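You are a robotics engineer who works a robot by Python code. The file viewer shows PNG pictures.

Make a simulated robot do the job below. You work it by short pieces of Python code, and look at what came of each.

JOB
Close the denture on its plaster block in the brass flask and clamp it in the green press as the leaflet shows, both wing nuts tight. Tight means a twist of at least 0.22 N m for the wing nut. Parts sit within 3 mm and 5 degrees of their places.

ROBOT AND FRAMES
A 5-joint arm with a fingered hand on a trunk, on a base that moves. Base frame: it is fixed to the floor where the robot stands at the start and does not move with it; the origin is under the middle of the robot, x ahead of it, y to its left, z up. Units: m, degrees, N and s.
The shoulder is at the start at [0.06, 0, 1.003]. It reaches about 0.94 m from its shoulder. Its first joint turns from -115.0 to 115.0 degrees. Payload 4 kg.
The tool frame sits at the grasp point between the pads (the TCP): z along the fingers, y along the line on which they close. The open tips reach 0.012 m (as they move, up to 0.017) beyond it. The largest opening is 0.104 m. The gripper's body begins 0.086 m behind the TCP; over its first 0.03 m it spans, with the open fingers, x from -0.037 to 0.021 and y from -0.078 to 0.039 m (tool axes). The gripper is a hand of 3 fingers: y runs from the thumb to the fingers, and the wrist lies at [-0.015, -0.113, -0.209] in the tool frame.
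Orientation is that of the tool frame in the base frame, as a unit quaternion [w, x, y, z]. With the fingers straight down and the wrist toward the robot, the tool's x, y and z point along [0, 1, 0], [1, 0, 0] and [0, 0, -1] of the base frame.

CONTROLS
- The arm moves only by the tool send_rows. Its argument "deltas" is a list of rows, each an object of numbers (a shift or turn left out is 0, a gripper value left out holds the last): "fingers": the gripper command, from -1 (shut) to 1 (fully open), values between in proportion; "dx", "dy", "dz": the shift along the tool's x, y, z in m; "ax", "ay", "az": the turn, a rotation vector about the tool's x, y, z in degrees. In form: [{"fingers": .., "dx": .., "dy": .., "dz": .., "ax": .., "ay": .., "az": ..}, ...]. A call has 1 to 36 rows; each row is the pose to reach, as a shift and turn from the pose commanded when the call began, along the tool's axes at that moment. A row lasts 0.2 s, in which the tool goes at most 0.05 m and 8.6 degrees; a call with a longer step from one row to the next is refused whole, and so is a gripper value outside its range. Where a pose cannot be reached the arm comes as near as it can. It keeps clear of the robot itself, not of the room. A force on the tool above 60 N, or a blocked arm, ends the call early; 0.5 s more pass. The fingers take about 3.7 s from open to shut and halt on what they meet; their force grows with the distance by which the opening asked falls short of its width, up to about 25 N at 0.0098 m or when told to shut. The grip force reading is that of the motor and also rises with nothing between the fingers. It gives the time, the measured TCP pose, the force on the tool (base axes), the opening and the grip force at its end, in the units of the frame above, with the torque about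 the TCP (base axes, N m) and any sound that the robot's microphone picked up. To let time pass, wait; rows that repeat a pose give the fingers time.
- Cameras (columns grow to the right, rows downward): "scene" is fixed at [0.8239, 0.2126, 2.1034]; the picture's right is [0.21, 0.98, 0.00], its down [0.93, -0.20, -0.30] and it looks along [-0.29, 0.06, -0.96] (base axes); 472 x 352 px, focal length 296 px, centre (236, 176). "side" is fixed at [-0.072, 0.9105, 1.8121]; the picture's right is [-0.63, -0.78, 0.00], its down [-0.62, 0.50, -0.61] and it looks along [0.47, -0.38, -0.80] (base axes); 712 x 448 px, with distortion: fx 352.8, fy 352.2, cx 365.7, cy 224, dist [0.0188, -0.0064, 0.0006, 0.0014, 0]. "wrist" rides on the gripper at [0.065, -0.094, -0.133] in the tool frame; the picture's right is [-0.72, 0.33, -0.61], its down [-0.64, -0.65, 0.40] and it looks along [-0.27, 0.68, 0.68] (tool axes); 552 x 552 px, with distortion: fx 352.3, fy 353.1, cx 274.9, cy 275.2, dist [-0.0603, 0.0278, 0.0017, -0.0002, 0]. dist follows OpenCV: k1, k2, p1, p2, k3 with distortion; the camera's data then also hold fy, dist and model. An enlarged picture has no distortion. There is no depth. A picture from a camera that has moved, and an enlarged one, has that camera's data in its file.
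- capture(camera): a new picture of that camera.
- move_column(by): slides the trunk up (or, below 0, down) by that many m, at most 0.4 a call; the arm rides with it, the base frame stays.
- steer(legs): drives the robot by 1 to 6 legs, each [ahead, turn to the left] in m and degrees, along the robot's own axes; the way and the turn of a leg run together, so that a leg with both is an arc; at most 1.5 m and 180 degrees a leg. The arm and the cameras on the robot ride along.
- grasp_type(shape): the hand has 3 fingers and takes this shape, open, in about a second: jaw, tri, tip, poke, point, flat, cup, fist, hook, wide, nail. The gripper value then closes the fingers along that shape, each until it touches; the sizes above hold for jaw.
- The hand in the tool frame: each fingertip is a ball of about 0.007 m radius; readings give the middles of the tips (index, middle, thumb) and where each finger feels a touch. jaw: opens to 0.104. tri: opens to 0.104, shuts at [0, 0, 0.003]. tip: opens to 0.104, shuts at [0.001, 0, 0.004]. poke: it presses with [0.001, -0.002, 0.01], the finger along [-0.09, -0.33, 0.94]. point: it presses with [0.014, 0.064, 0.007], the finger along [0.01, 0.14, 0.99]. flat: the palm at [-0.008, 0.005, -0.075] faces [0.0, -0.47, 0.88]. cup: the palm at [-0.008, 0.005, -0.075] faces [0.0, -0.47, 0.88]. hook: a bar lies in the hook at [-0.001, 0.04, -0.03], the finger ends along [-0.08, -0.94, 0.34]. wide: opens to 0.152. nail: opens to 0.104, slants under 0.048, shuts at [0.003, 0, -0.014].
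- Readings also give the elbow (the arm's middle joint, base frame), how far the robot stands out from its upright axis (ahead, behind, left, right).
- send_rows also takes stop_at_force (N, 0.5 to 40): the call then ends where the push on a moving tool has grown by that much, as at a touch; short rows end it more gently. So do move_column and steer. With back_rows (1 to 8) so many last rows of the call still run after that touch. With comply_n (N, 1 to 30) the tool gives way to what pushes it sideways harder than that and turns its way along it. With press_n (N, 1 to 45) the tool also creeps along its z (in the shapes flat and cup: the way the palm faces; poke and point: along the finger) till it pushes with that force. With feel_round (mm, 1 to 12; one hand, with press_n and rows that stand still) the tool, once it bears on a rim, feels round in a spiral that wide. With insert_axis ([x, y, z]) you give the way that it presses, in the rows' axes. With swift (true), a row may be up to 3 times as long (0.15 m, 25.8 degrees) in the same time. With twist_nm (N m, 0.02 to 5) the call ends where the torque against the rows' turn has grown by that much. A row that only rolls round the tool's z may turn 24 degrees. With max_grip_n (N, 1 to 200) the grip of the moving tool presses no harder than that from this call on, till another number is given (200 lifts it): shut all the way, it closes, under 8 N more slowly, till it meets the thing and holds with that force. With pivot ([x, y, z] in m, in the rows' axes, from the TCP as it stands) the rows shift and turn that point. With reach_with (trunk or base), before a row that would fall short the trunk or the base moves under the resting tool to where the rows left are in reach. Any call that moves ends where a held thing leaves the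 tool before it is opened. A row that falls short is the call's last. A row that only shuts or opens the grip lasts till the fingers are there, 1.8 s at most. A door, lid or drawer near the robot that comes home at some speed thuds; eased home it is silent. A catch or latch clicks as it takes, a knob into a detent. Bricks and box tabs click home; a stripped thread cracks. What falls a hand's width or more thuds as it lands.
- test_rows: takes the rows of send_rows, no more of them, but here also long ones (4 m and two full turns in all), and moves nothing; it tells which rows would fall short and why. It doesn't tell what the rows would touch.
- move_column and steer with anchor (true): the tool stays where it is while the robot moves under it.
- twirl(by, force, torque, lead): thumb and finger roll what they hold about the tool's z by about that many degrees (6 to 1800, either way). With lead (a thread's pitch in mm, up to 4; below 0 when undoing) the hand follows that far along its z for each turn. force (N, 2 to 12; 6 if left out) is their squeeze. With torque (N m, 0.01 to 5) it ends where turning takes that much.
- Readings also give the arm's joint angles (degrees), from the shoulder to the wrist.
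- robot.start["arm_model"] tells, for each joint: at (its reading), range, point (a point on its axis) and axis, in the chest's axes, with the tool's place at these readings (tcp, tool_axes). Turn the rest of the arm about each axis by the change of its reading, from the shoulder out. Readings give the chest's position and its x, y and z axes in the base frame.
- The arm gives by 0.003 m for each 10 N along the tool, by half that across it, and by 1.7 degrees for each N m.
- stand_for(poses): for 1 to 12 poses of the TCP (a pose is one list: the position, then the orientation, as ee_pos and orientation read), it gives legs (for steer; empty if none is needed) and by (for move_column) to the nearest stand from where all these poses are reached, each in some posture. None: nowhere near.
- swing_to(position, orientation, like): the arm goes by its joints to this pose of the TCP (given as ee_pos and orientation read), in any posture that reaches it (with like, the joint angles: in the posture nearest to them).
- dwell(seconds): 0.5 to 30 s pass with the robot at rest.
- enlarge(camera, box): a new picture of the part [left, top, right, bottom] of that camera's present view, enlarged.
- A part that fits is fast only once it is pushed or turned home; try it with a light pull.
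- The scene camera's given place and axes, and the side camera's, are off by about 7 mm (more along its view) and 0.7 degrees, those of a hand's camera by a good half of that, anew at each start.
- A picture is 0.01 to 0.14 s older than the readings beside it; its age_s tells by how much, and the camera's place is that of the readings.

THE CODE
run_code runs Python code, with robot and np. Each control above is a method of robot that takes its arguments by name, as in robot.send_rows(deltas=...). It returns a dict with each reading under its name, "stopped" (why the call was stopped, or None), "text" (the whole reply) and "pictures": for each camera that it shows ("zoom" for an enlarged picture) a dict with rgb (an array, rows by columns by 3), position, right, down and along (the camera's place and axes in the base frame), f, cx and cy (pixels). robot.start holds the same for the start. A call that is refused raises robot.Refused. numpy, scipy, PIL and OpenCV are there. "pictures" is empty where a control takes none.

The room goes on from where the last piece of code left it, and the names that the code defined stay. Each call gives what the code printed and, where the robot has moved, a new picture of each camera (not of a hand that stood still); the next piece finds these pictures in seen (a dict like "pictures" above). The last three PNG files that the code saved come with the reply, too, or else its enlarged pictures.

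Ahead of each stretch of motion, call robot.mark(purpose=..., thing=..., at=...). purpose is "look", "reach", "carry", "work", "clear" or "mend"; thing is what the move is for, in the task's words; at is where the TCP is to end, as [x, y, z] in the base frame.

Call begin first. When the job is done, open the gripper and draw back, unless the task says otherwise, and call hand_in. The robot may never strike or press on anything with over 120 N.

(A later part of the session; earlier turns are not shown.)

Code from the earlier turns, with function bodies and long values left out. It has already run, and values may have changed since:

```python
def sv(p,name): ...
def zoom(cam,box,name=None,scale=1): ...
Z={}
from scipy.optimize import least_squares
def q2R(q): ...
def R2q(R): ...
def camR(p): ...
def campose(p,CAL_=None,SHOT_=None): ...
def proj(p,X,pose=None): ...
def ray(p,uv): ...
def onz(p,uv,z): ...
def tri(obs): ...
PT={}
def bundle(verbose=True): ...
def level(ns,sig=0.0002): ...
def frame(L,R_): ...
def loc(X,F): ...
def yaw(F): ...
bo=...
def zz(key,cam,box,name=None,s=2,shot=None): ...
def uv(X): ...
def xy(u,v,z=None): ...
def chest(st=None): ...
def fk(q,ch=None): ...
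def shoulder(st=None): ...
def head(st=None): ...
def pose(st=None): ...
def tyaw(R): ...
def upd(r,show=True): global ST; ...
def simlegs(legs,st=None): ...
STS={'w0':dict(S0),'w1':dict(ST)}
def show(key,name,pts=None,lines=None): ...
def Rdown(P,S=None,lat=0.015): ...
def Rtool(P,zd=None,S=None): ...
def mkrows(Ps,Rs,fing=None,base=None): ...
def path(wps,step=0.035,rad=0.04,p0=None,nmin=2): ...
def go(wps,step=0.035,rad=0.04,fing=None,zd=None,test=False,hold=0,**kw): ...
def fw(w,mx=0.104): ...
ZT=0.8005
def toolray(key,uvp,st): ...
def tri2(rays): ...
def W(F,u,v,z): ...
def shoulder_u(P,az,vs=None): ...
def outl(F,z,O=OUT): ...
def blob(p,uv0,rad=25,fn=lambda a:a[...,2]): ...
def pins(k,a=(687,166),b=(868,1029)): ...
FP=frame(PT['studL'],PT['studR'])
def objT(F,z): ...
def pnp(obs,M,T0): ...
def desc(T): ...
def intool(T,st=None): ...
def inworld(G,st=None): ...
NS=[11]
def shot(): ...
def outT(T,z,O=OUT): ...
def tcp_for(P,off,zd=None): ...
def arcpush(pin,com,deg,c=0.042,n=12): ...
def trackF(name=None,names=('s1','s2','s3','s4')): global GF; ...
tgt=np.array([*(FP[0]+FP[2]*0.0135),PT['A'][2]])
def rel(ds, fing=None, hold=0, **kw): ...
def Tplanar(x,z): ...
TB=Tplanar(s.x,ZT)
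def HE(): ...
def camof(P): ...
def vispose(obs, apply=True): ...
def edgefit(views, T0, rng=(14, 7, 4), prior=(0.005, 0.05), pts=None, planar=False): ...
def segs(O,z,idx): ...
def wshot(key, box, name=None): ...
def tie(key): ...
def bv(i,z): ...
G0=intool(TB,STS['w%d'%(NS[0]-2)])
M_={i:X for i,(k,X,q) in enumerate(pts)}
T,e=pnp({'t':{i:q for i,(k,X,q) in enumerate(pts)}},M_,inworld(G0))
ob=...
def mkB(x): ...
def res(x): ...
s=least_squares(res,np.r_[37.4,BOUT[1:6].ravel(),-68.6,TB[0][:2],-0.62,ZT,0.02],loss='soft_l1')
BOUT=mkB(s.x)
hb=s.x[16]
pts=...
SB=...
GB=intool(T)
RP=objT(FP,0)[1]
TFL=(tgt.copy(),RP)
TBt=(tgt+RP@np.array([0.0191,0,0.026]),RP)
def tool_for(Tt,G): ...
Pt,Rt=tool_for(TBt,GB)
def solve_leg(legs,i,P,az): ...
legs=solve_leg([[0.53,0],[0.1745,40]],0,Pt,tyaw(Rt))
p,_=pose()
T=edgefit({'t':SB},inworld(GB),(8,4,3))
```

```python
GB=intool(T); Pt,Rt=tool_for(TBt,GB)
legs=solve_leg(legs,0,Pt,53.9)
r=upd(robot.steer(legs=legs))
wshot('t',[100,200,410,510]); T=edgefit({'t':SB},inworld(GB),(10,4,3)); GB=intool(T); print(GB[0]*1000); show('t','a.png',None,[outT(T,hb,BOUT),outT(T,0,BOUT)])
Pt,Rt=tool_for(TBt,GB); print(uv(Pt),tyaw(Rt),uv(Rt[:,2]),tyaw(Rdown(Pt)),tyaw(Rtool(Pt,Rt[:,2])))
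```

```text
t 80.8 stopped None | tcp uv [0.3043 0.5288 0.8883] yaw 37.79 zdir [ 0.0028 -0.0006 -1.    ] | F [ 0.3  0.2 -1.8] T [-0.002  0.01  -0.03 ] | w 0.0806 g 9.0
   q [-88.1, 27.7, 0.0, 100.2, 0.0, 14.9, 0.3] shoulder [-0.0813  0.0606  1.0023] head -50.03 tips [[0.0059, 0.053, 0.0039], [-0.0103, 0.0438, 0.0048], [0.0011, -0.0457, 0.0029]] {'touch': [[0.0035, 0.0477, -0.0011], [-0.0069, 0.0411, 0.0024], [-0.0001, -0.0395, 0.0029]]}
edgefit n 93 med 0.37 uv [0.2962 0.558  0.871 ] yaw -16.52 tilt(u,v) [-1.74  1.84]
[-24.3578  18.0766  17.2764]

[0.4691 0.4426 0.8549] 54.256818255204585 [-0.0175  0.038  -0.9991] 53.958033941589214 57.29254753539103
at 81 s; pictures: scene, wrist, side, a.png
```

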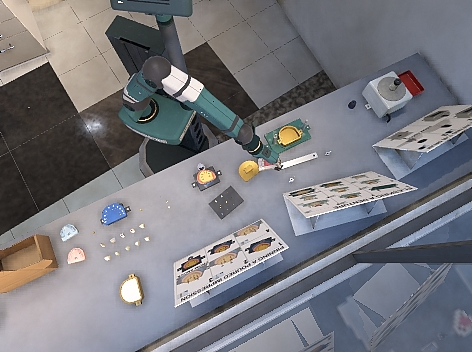

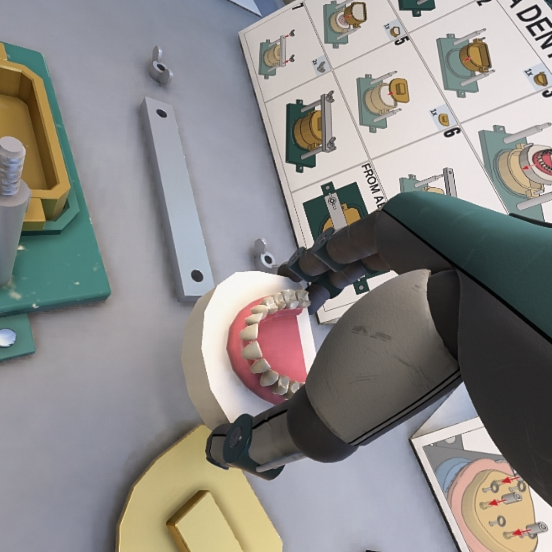

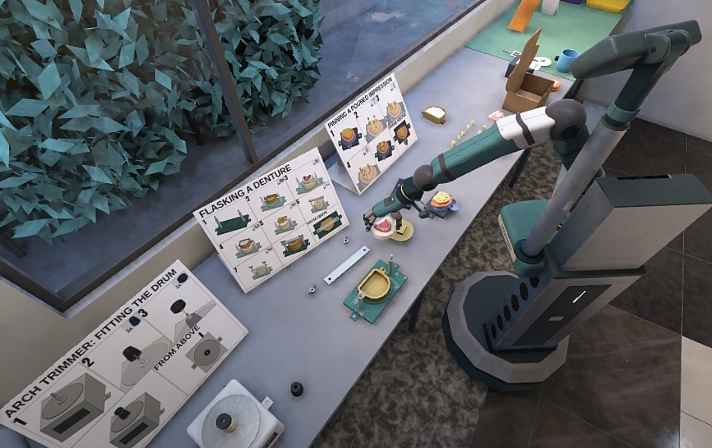

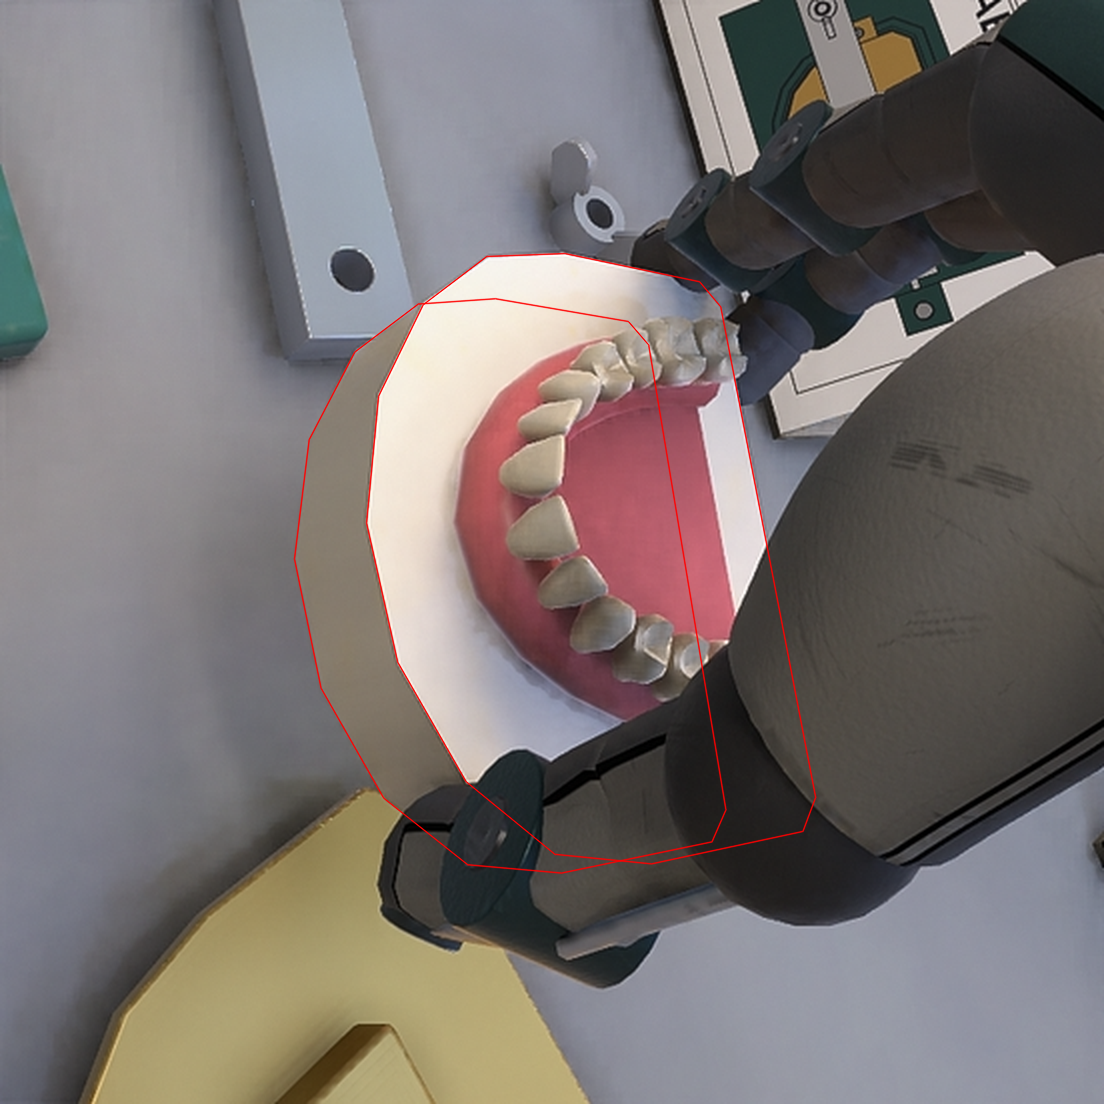

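```python
cB=np.array([-0.0343,0,0]); cav=tgt+RP@np.array([-0.01515,0,0.026])
g=tcp_for(cav+[0,0,0.009],GB[0]+GB[1]@cB); print(uv(g))
r=go([xy(0.474,0.535,0.885),[*g[:2],0.883],g],step=0.02,rad=0.04)
wshot('t',[100,200,410,510]); zz('t2','scene',[262,110,322,155],None,3); zz('t3','side',[335,255,430,315],None,2)
T=edgefit({'t':SB},inworld(GB),(10,4,3)); GB=intool(T)
for k,n in [('t','a.png'),('t2','b.png'),('t3','c.png')]: show(k,n,None,[outT(T,hb,BOUT),outT(TFL,0.026)])
```

```text
[0.4688 0.4432 0.8638]
t 84.0 stopped None | tcp uv [0.4684 0.4511 0.8785] yaw 53.12 zdir [ 0.0027 -0.0009 -1.    ] | F [-0.1  0.6 -0.7] T [-0.019 -0.005 -0.01 ] | w 0.0841 g 9.5
   q [-103.3, 38.6, 0.0, 83.5, 0.0, 20.8, 0.1] shoulder [-0.0812  0.0606  1.0023] head -50.03 tips [[0.006, 0.0535, 0.0036], [-0.012, 0.0454, 0.0039], [0.001, -0.0447, 0.0037]] {'touch': [[0.0047, 0.0494, 0.0005], [-0.0079, 0.0416, 0.003], [-0.0011, -0.04, 0.0022]], 'out of reach, approached as far as the arm can': "row 14 (row 14: the arm would meet the robot's body; short by 0.01 m and 0.0 degrees)", "joints allow a turn about the tool's z of": [0.0, 0.0]}
edgefit n 91 med 0.44 uv [0.4687 0.4817 0.861 ] yaw -1.31 tilt(u,v) [-2.06  2.09]
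at 84 s; pictures: scene, wrist, side, a.png, b.png, c.png
```

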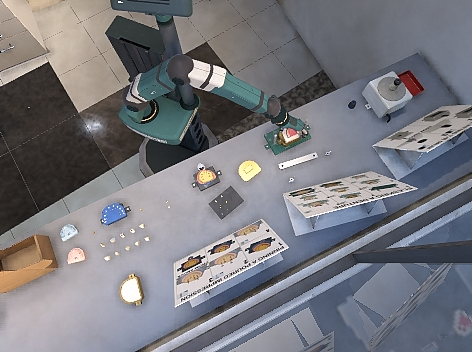

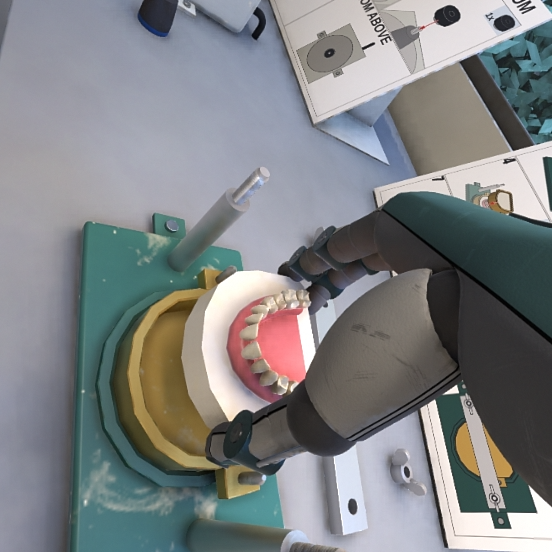

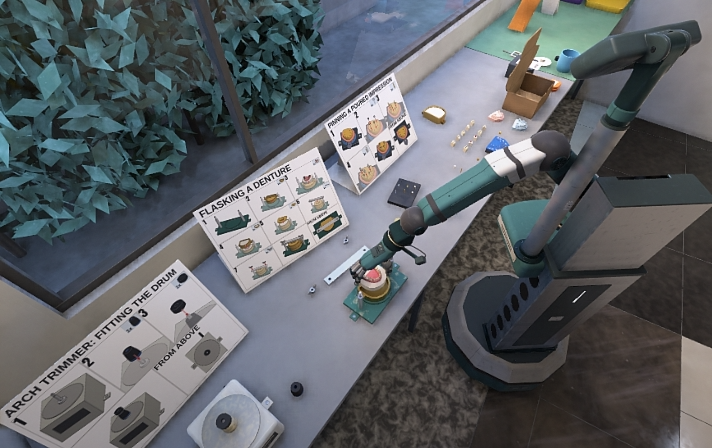

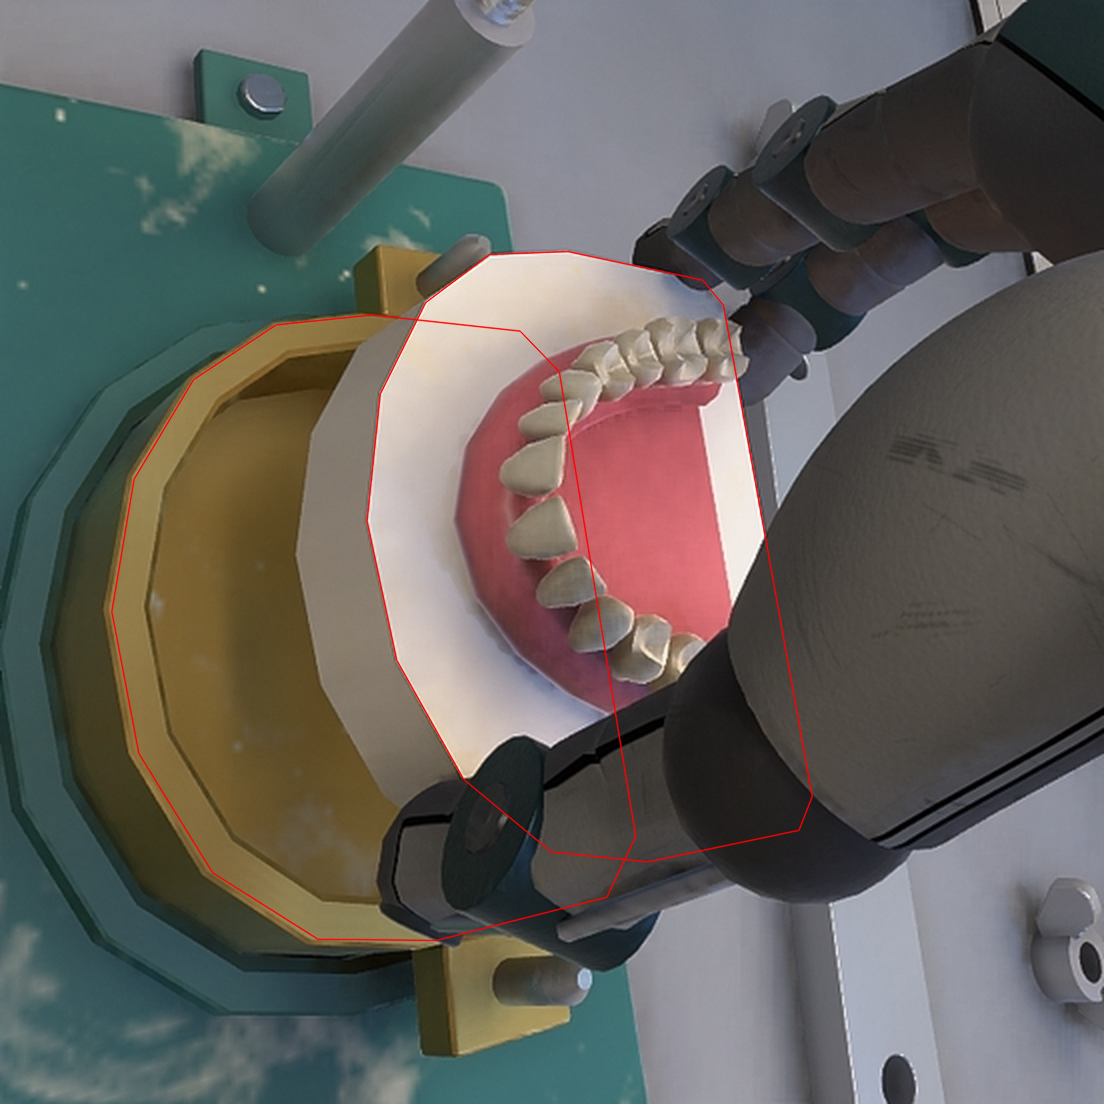

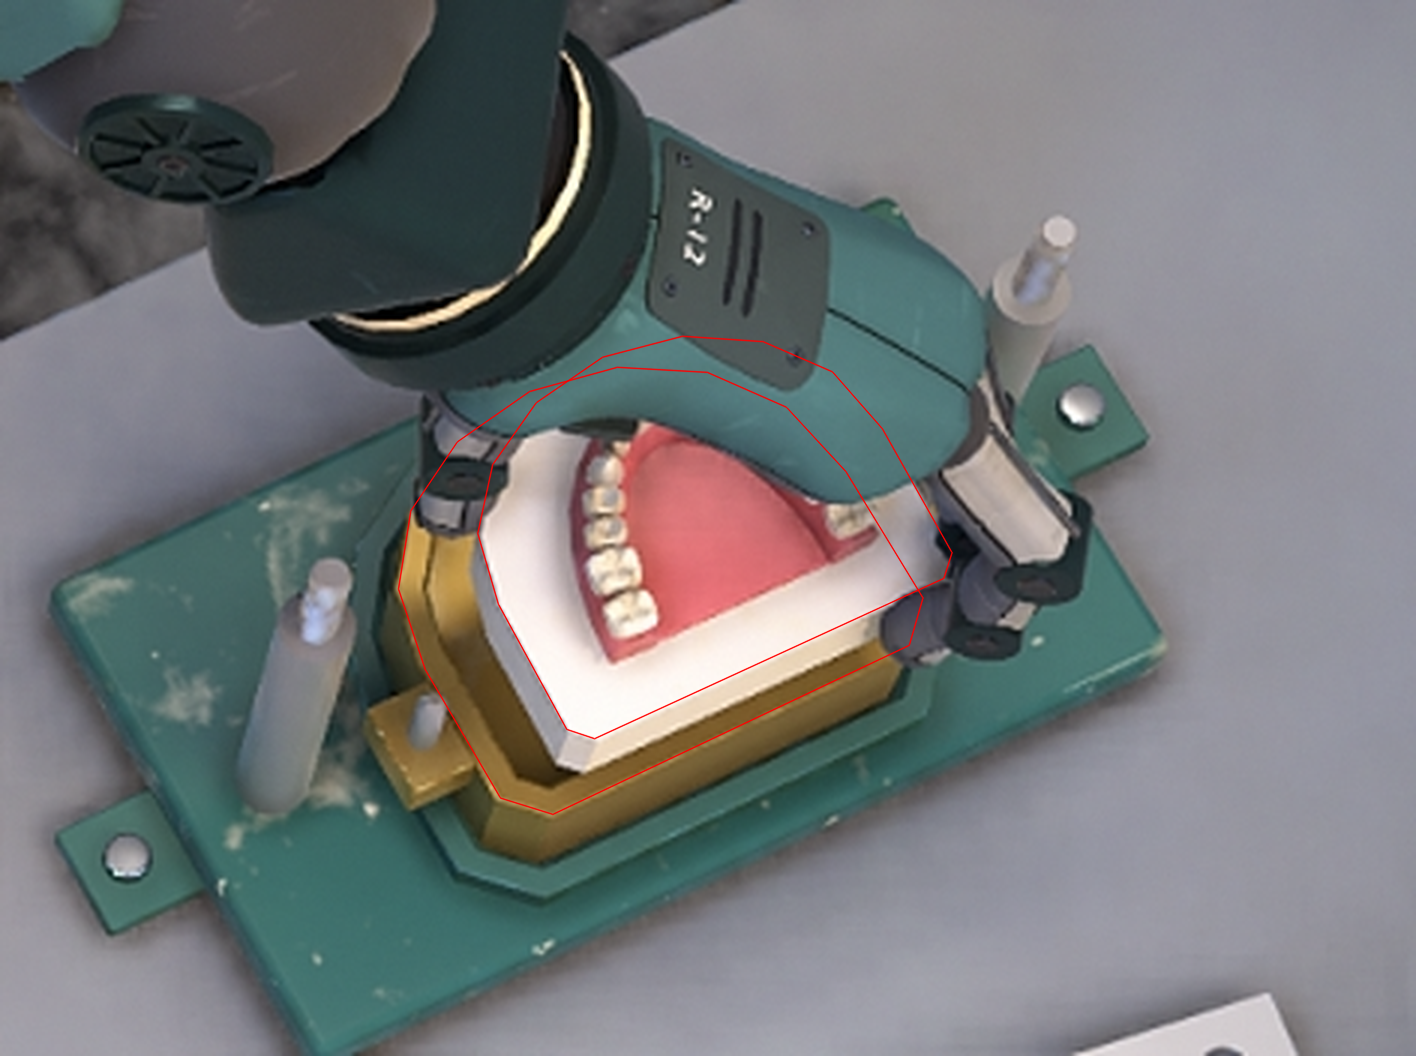

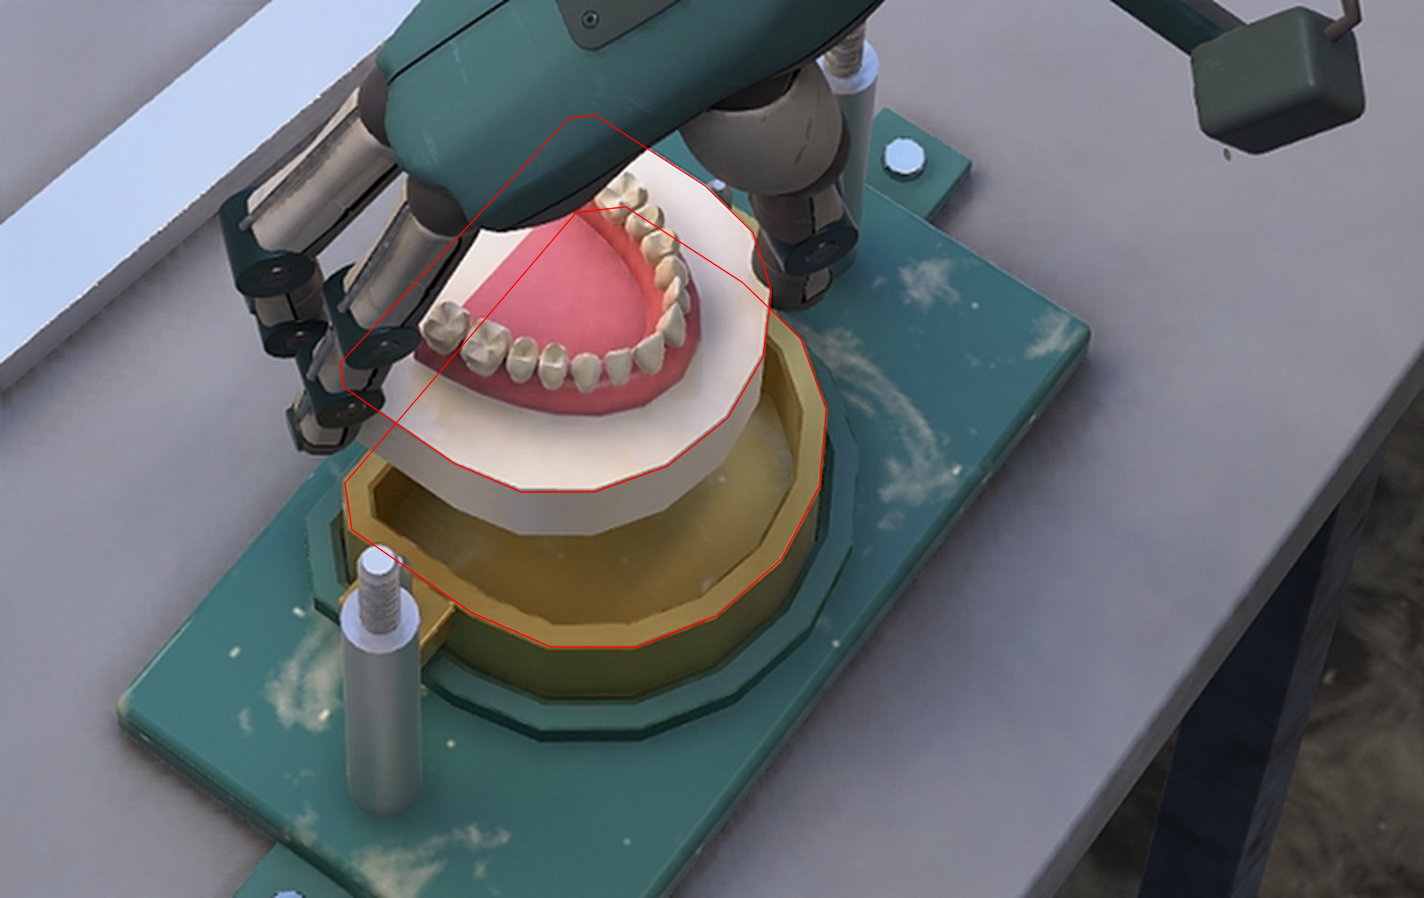

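```python
r=upd(robot.steer(legs=[[0.002,5]],anchor=True))
def fitB(save=True):
    global GB
    wshot('t',[100,200,410,510]); zz('t2','scene',[262,110,322,155],None,3); zz('t3','side',[335,255,430,315],None,2)
    T=edgefit({'t':SB},inworld(GB),(10,4,3)); GB=intool(T)
    T=edgefit({'t2':segs(BOUT,hb,[9,10,11,12])+segs(BOUT,0,[10,11,12]),'t3':segs(BOUT,hb,[2,3,4,5,6,7,8,9])+segs(BOUT,0,[1,2,3,4,5,6])},T,(8,4,3),prior=(0.002,0.01))
    if save:
        for k,n in [('t','a.png'),('t2','b.png'),('t3','c.png')]: show(k,n,None,[outT(T,hb,BOUT),outT(TFL,0.026)])
    print('bottom centre - cavity',uv(T[0]+T[1]@cB-cav)*1000)
    return T
T=fitB(False)
d=cav+[0,0,0.007]-(T[0]+T[1]@cB); p,R=pose()
print(robot.test_rows(deltas=mkrows([p+d,p+d-[0,0,0.02]],[Rdown(p+d)@Rdown(p).T@R]*2))['text'])
```

```text
t 86.0 stopped None | tcp uv [0.4683 0.4512 0.878 ] yaw 53.60 zdir [ 0.0009 -0.0018 -1.    ] | F [-0.7  0.7 -2. ] T [-0.005 -0.022 -0.01 ] | w 0.0825 g 9.5
   q [-98.6, 38.0, 0.0, 84.5, 0.0, 20.5, 0.0] shoulder [-0.0789  0.0654  1.0028] head -45.08 tips [[0.0063, 0.0529, 0.0039], [-0.012, 0.0454, 0.0039], [-0.0001, -0.0453, 0.004]] {'touch': [[0.0041, 0.0484, -0.0001], [-0.0077, 0.0422, 0.0025], [0.0001, -0.0401, 0.0042]]}
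edgefit n 92 med 0.40 uv [0.4688 0.4819 0.8604] yaw -0.52 tilt(u,v) [-1.82  2.54]
edgefit n 152 med 0.51 uv [0.4687 0.4823 0.861 ] yaw -0.40 tilt(u,v) [-1.77  2.55]
bottom centre - cavity [-0.4128  8.7526 23.7002]
every row is in reach
fingertips at the last pose, as now bent (base frame): [[0.329, 0.614, 0.838], [0.343, 0.6, 0.838], [0.299, 0.521, 0.838]]
at 86 s; pictures: scene, wrist, side, 147_zoom.png, 148_zoom.png, 149_zoom.png
```

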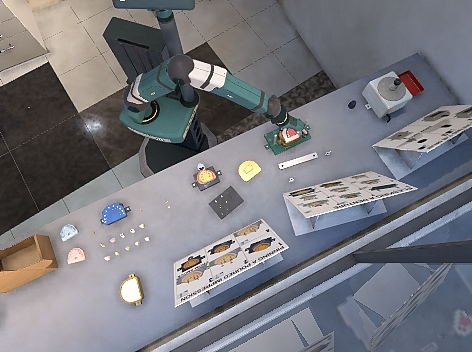

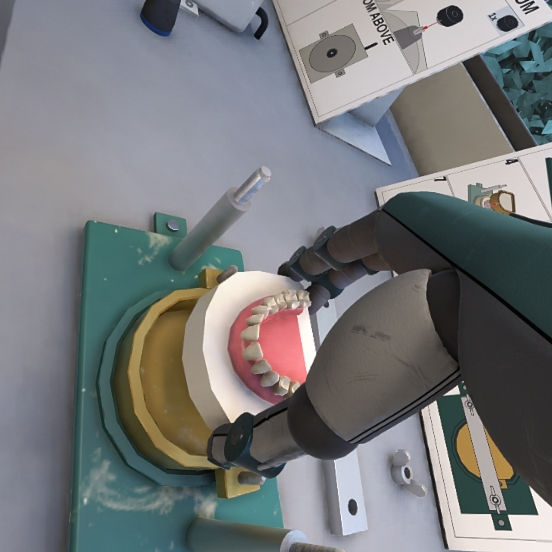

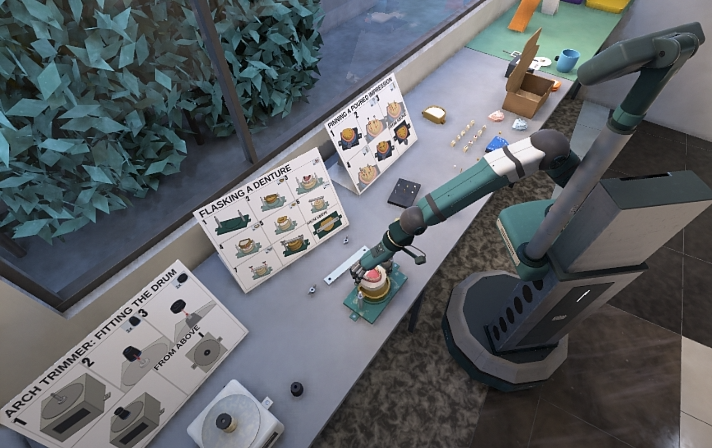

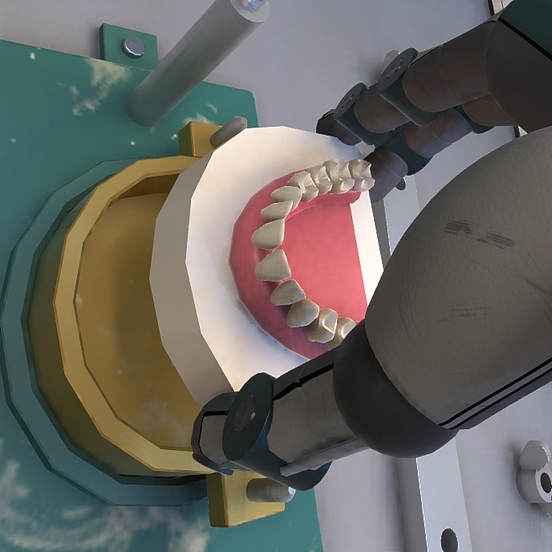

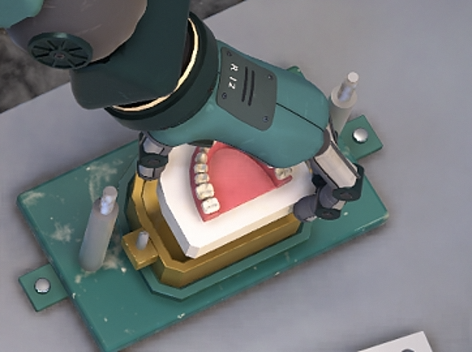

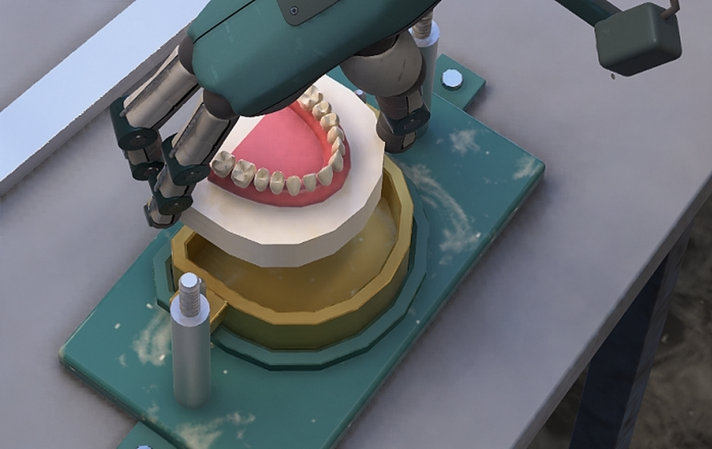

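```python
r=rel([[d[0]*a,d[1]*a,d[2]*b] for a,b in [(.4,.1),(.85,.35),(1,.7),(1,1)]])
T=fitB()
```

```text
t 87.1 stopped None | tcp uv [0.4685 0.4433 0.861 ] yaw 54.18 zdir [-0.0001 -0.0045 -1.    ] | F [-0.7  0.  -1.9] T [-0.022  0.005  0.02 ] | w 0.0825 g 8.9
   q [-99.3, 38.6, 0.0, 86.5, 0.0, 18.0, 0.1] shoulder [-0.0788  0.0654  1.0028] head -45.08 tips [[0.0063, 0.0529, 0.0039], [-0.012, 0.0454, 0.0039], [-0.0001, -0.0453, 0.004]] {'touch': [[0.0038, 0.0477, 0.0005], [-0.0066, 0.042, 0.003], [0.0, -0.0401, 0.0044]], "joints allow a turn about the tool's z of": [0.0, 0.0]}
edgefit n 91 med 0.43 uv [0.4692 0.4739 0.8435] yaw 0.12 tilt(u,v) [-1.67  2.7 ]
edgefit n 146 med 0.47 uv [0.4696 0.4732 0.8441] yaw 0.09 tilt(u,v) [-1.8   2.67]



bottom centre - cavity [ 0.183  -0.3469  6.8862]
at 87 s; pictures: scene, wrist, side, a.png, b.png, c.png
```

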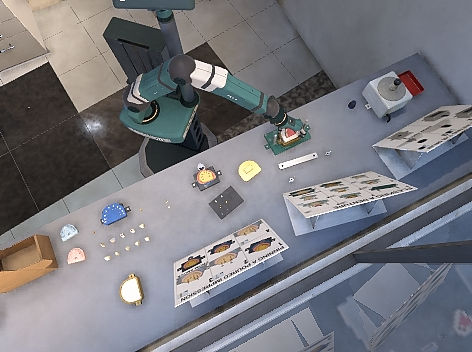

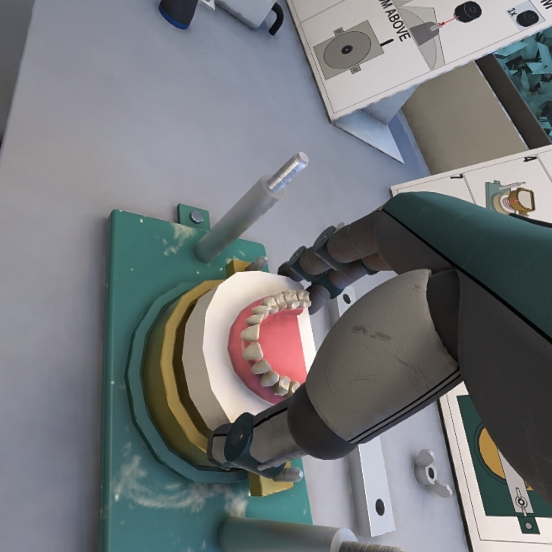

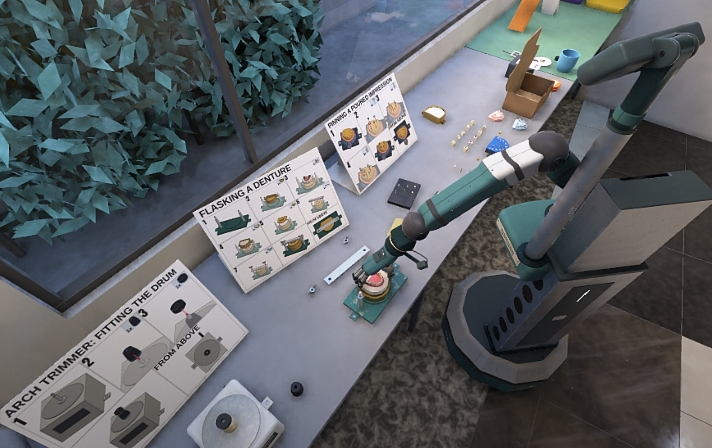

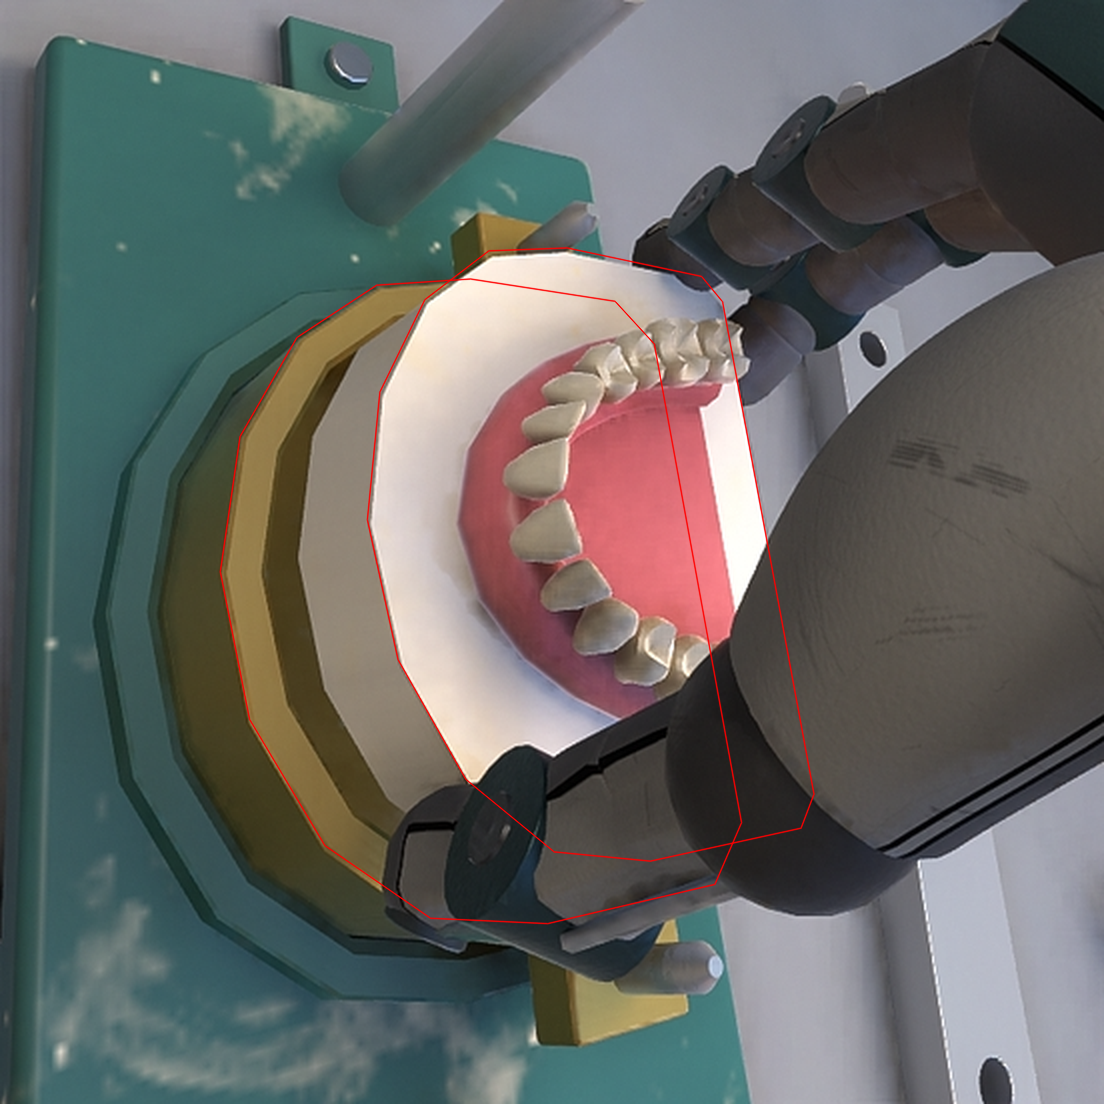

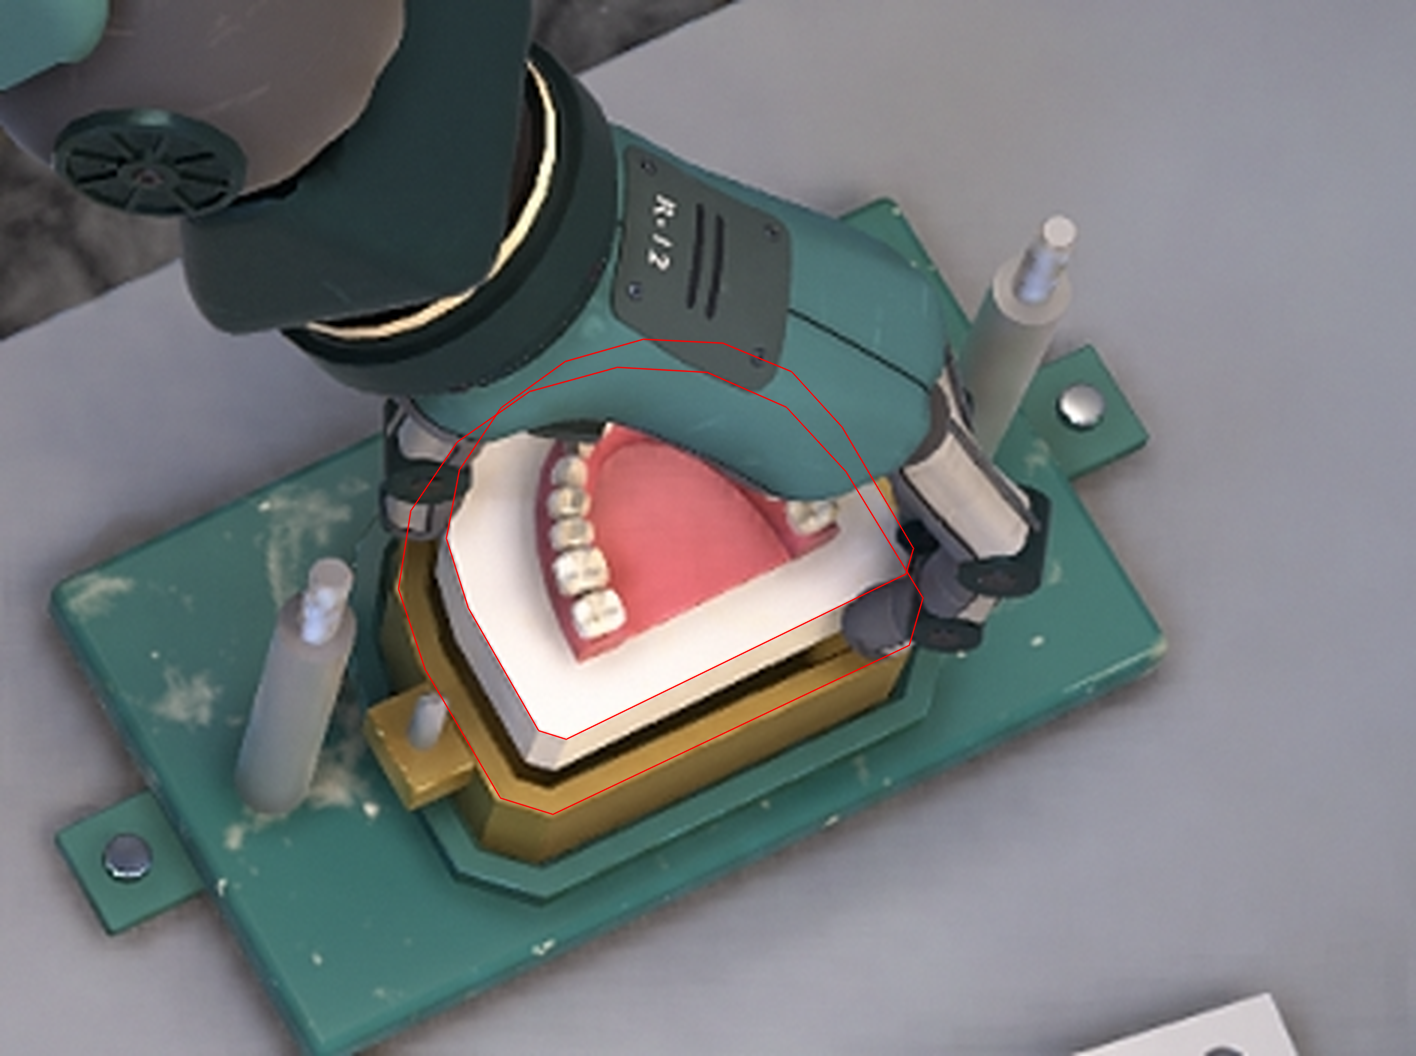

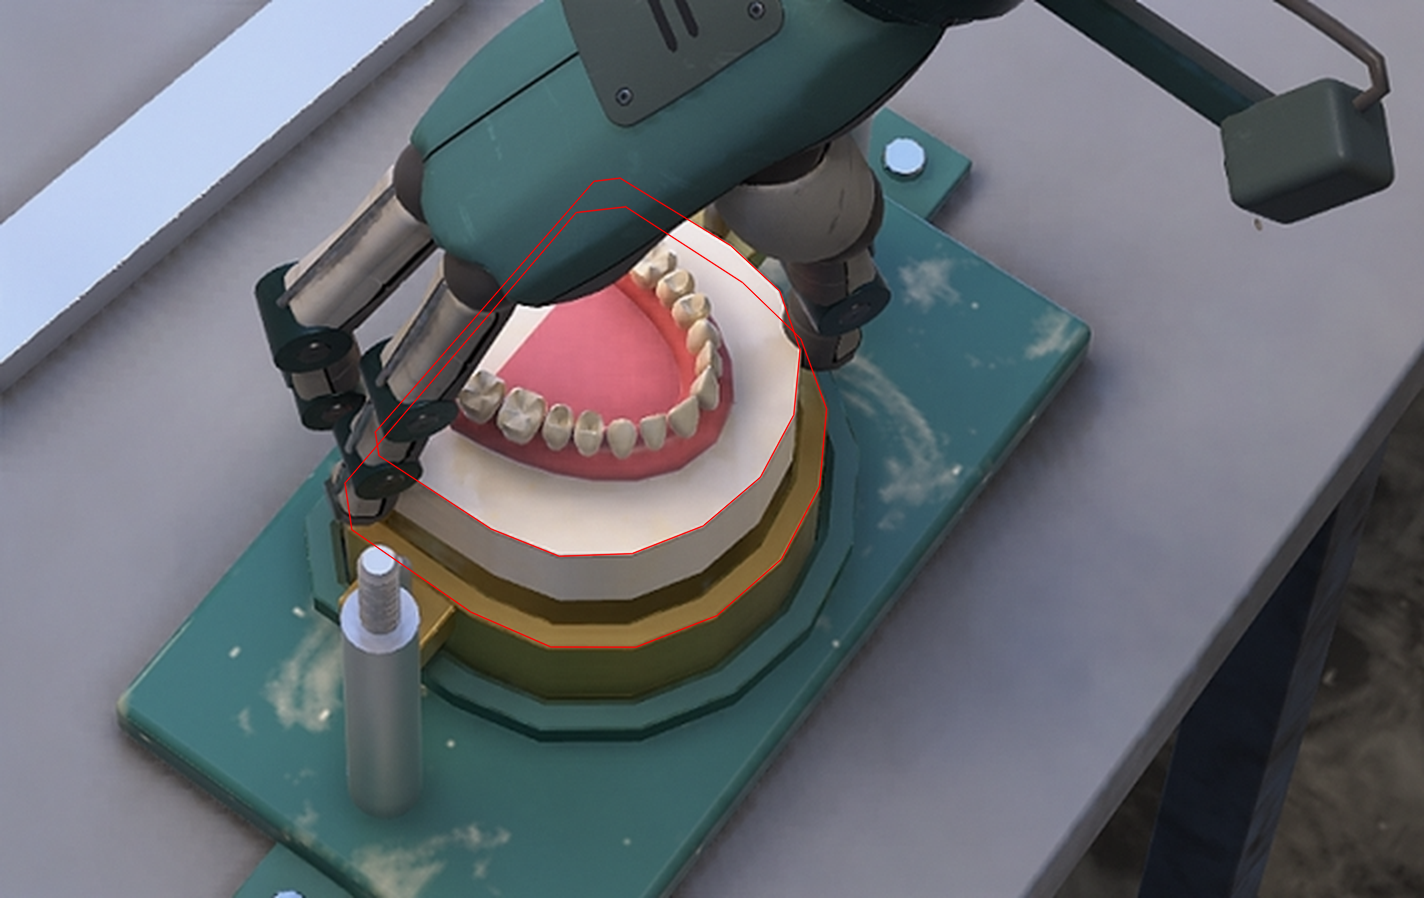

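```python
r=rel([[0,0,-z] for z in [.003,.006,.008,.010,.0115]],stop_at_force=4)
T=fitB()
```

```text
t 88.5 stopped None | tcp uv [0.4673 0.4433 0.8494] yaw 54.18 zdir [-0.0001 -0.0045 -1.    ] | F [-0.  -0.2 -1.8] T [-0.005 -0.022  0.01 ] | w 0.0825 g 8.8
   q [-99.2, 39.7, 0.0, 86.8, 0.0, 16.7, 0.1] shoulder [-0.079   0.0653  1.0028] head -45.08 tips [[0.0063, 0.0529, 0.0039], [-0.012, 0.0454, 0.0039], [-0.0001, -0.0453, 0.004]] {'touch': [[0.0043, 0.0478, -0.0003], [-0.007, 0.042, 0.0028], [0.0008, -0.0398, 0.0034]], "joints allow a turn about the tool's z of": [0.0, 0.0]}
edgefit n 86 med 0.85 uv [0.4702 0.4764 0.8298] yaw 0.70 tilt(u,v) [-2.78  1.22]
edgefit n 70 med 1.12 uv [0.4709 0.478  0.8317] yaw 0.51 tilt(u,v) [-3.9  -1.48]



bottom centre - cavity [ 1.2862  4.4179 -8.0384]
at 88 s; pictures: scene, wrist, side, a.png, b.png, c.png
```

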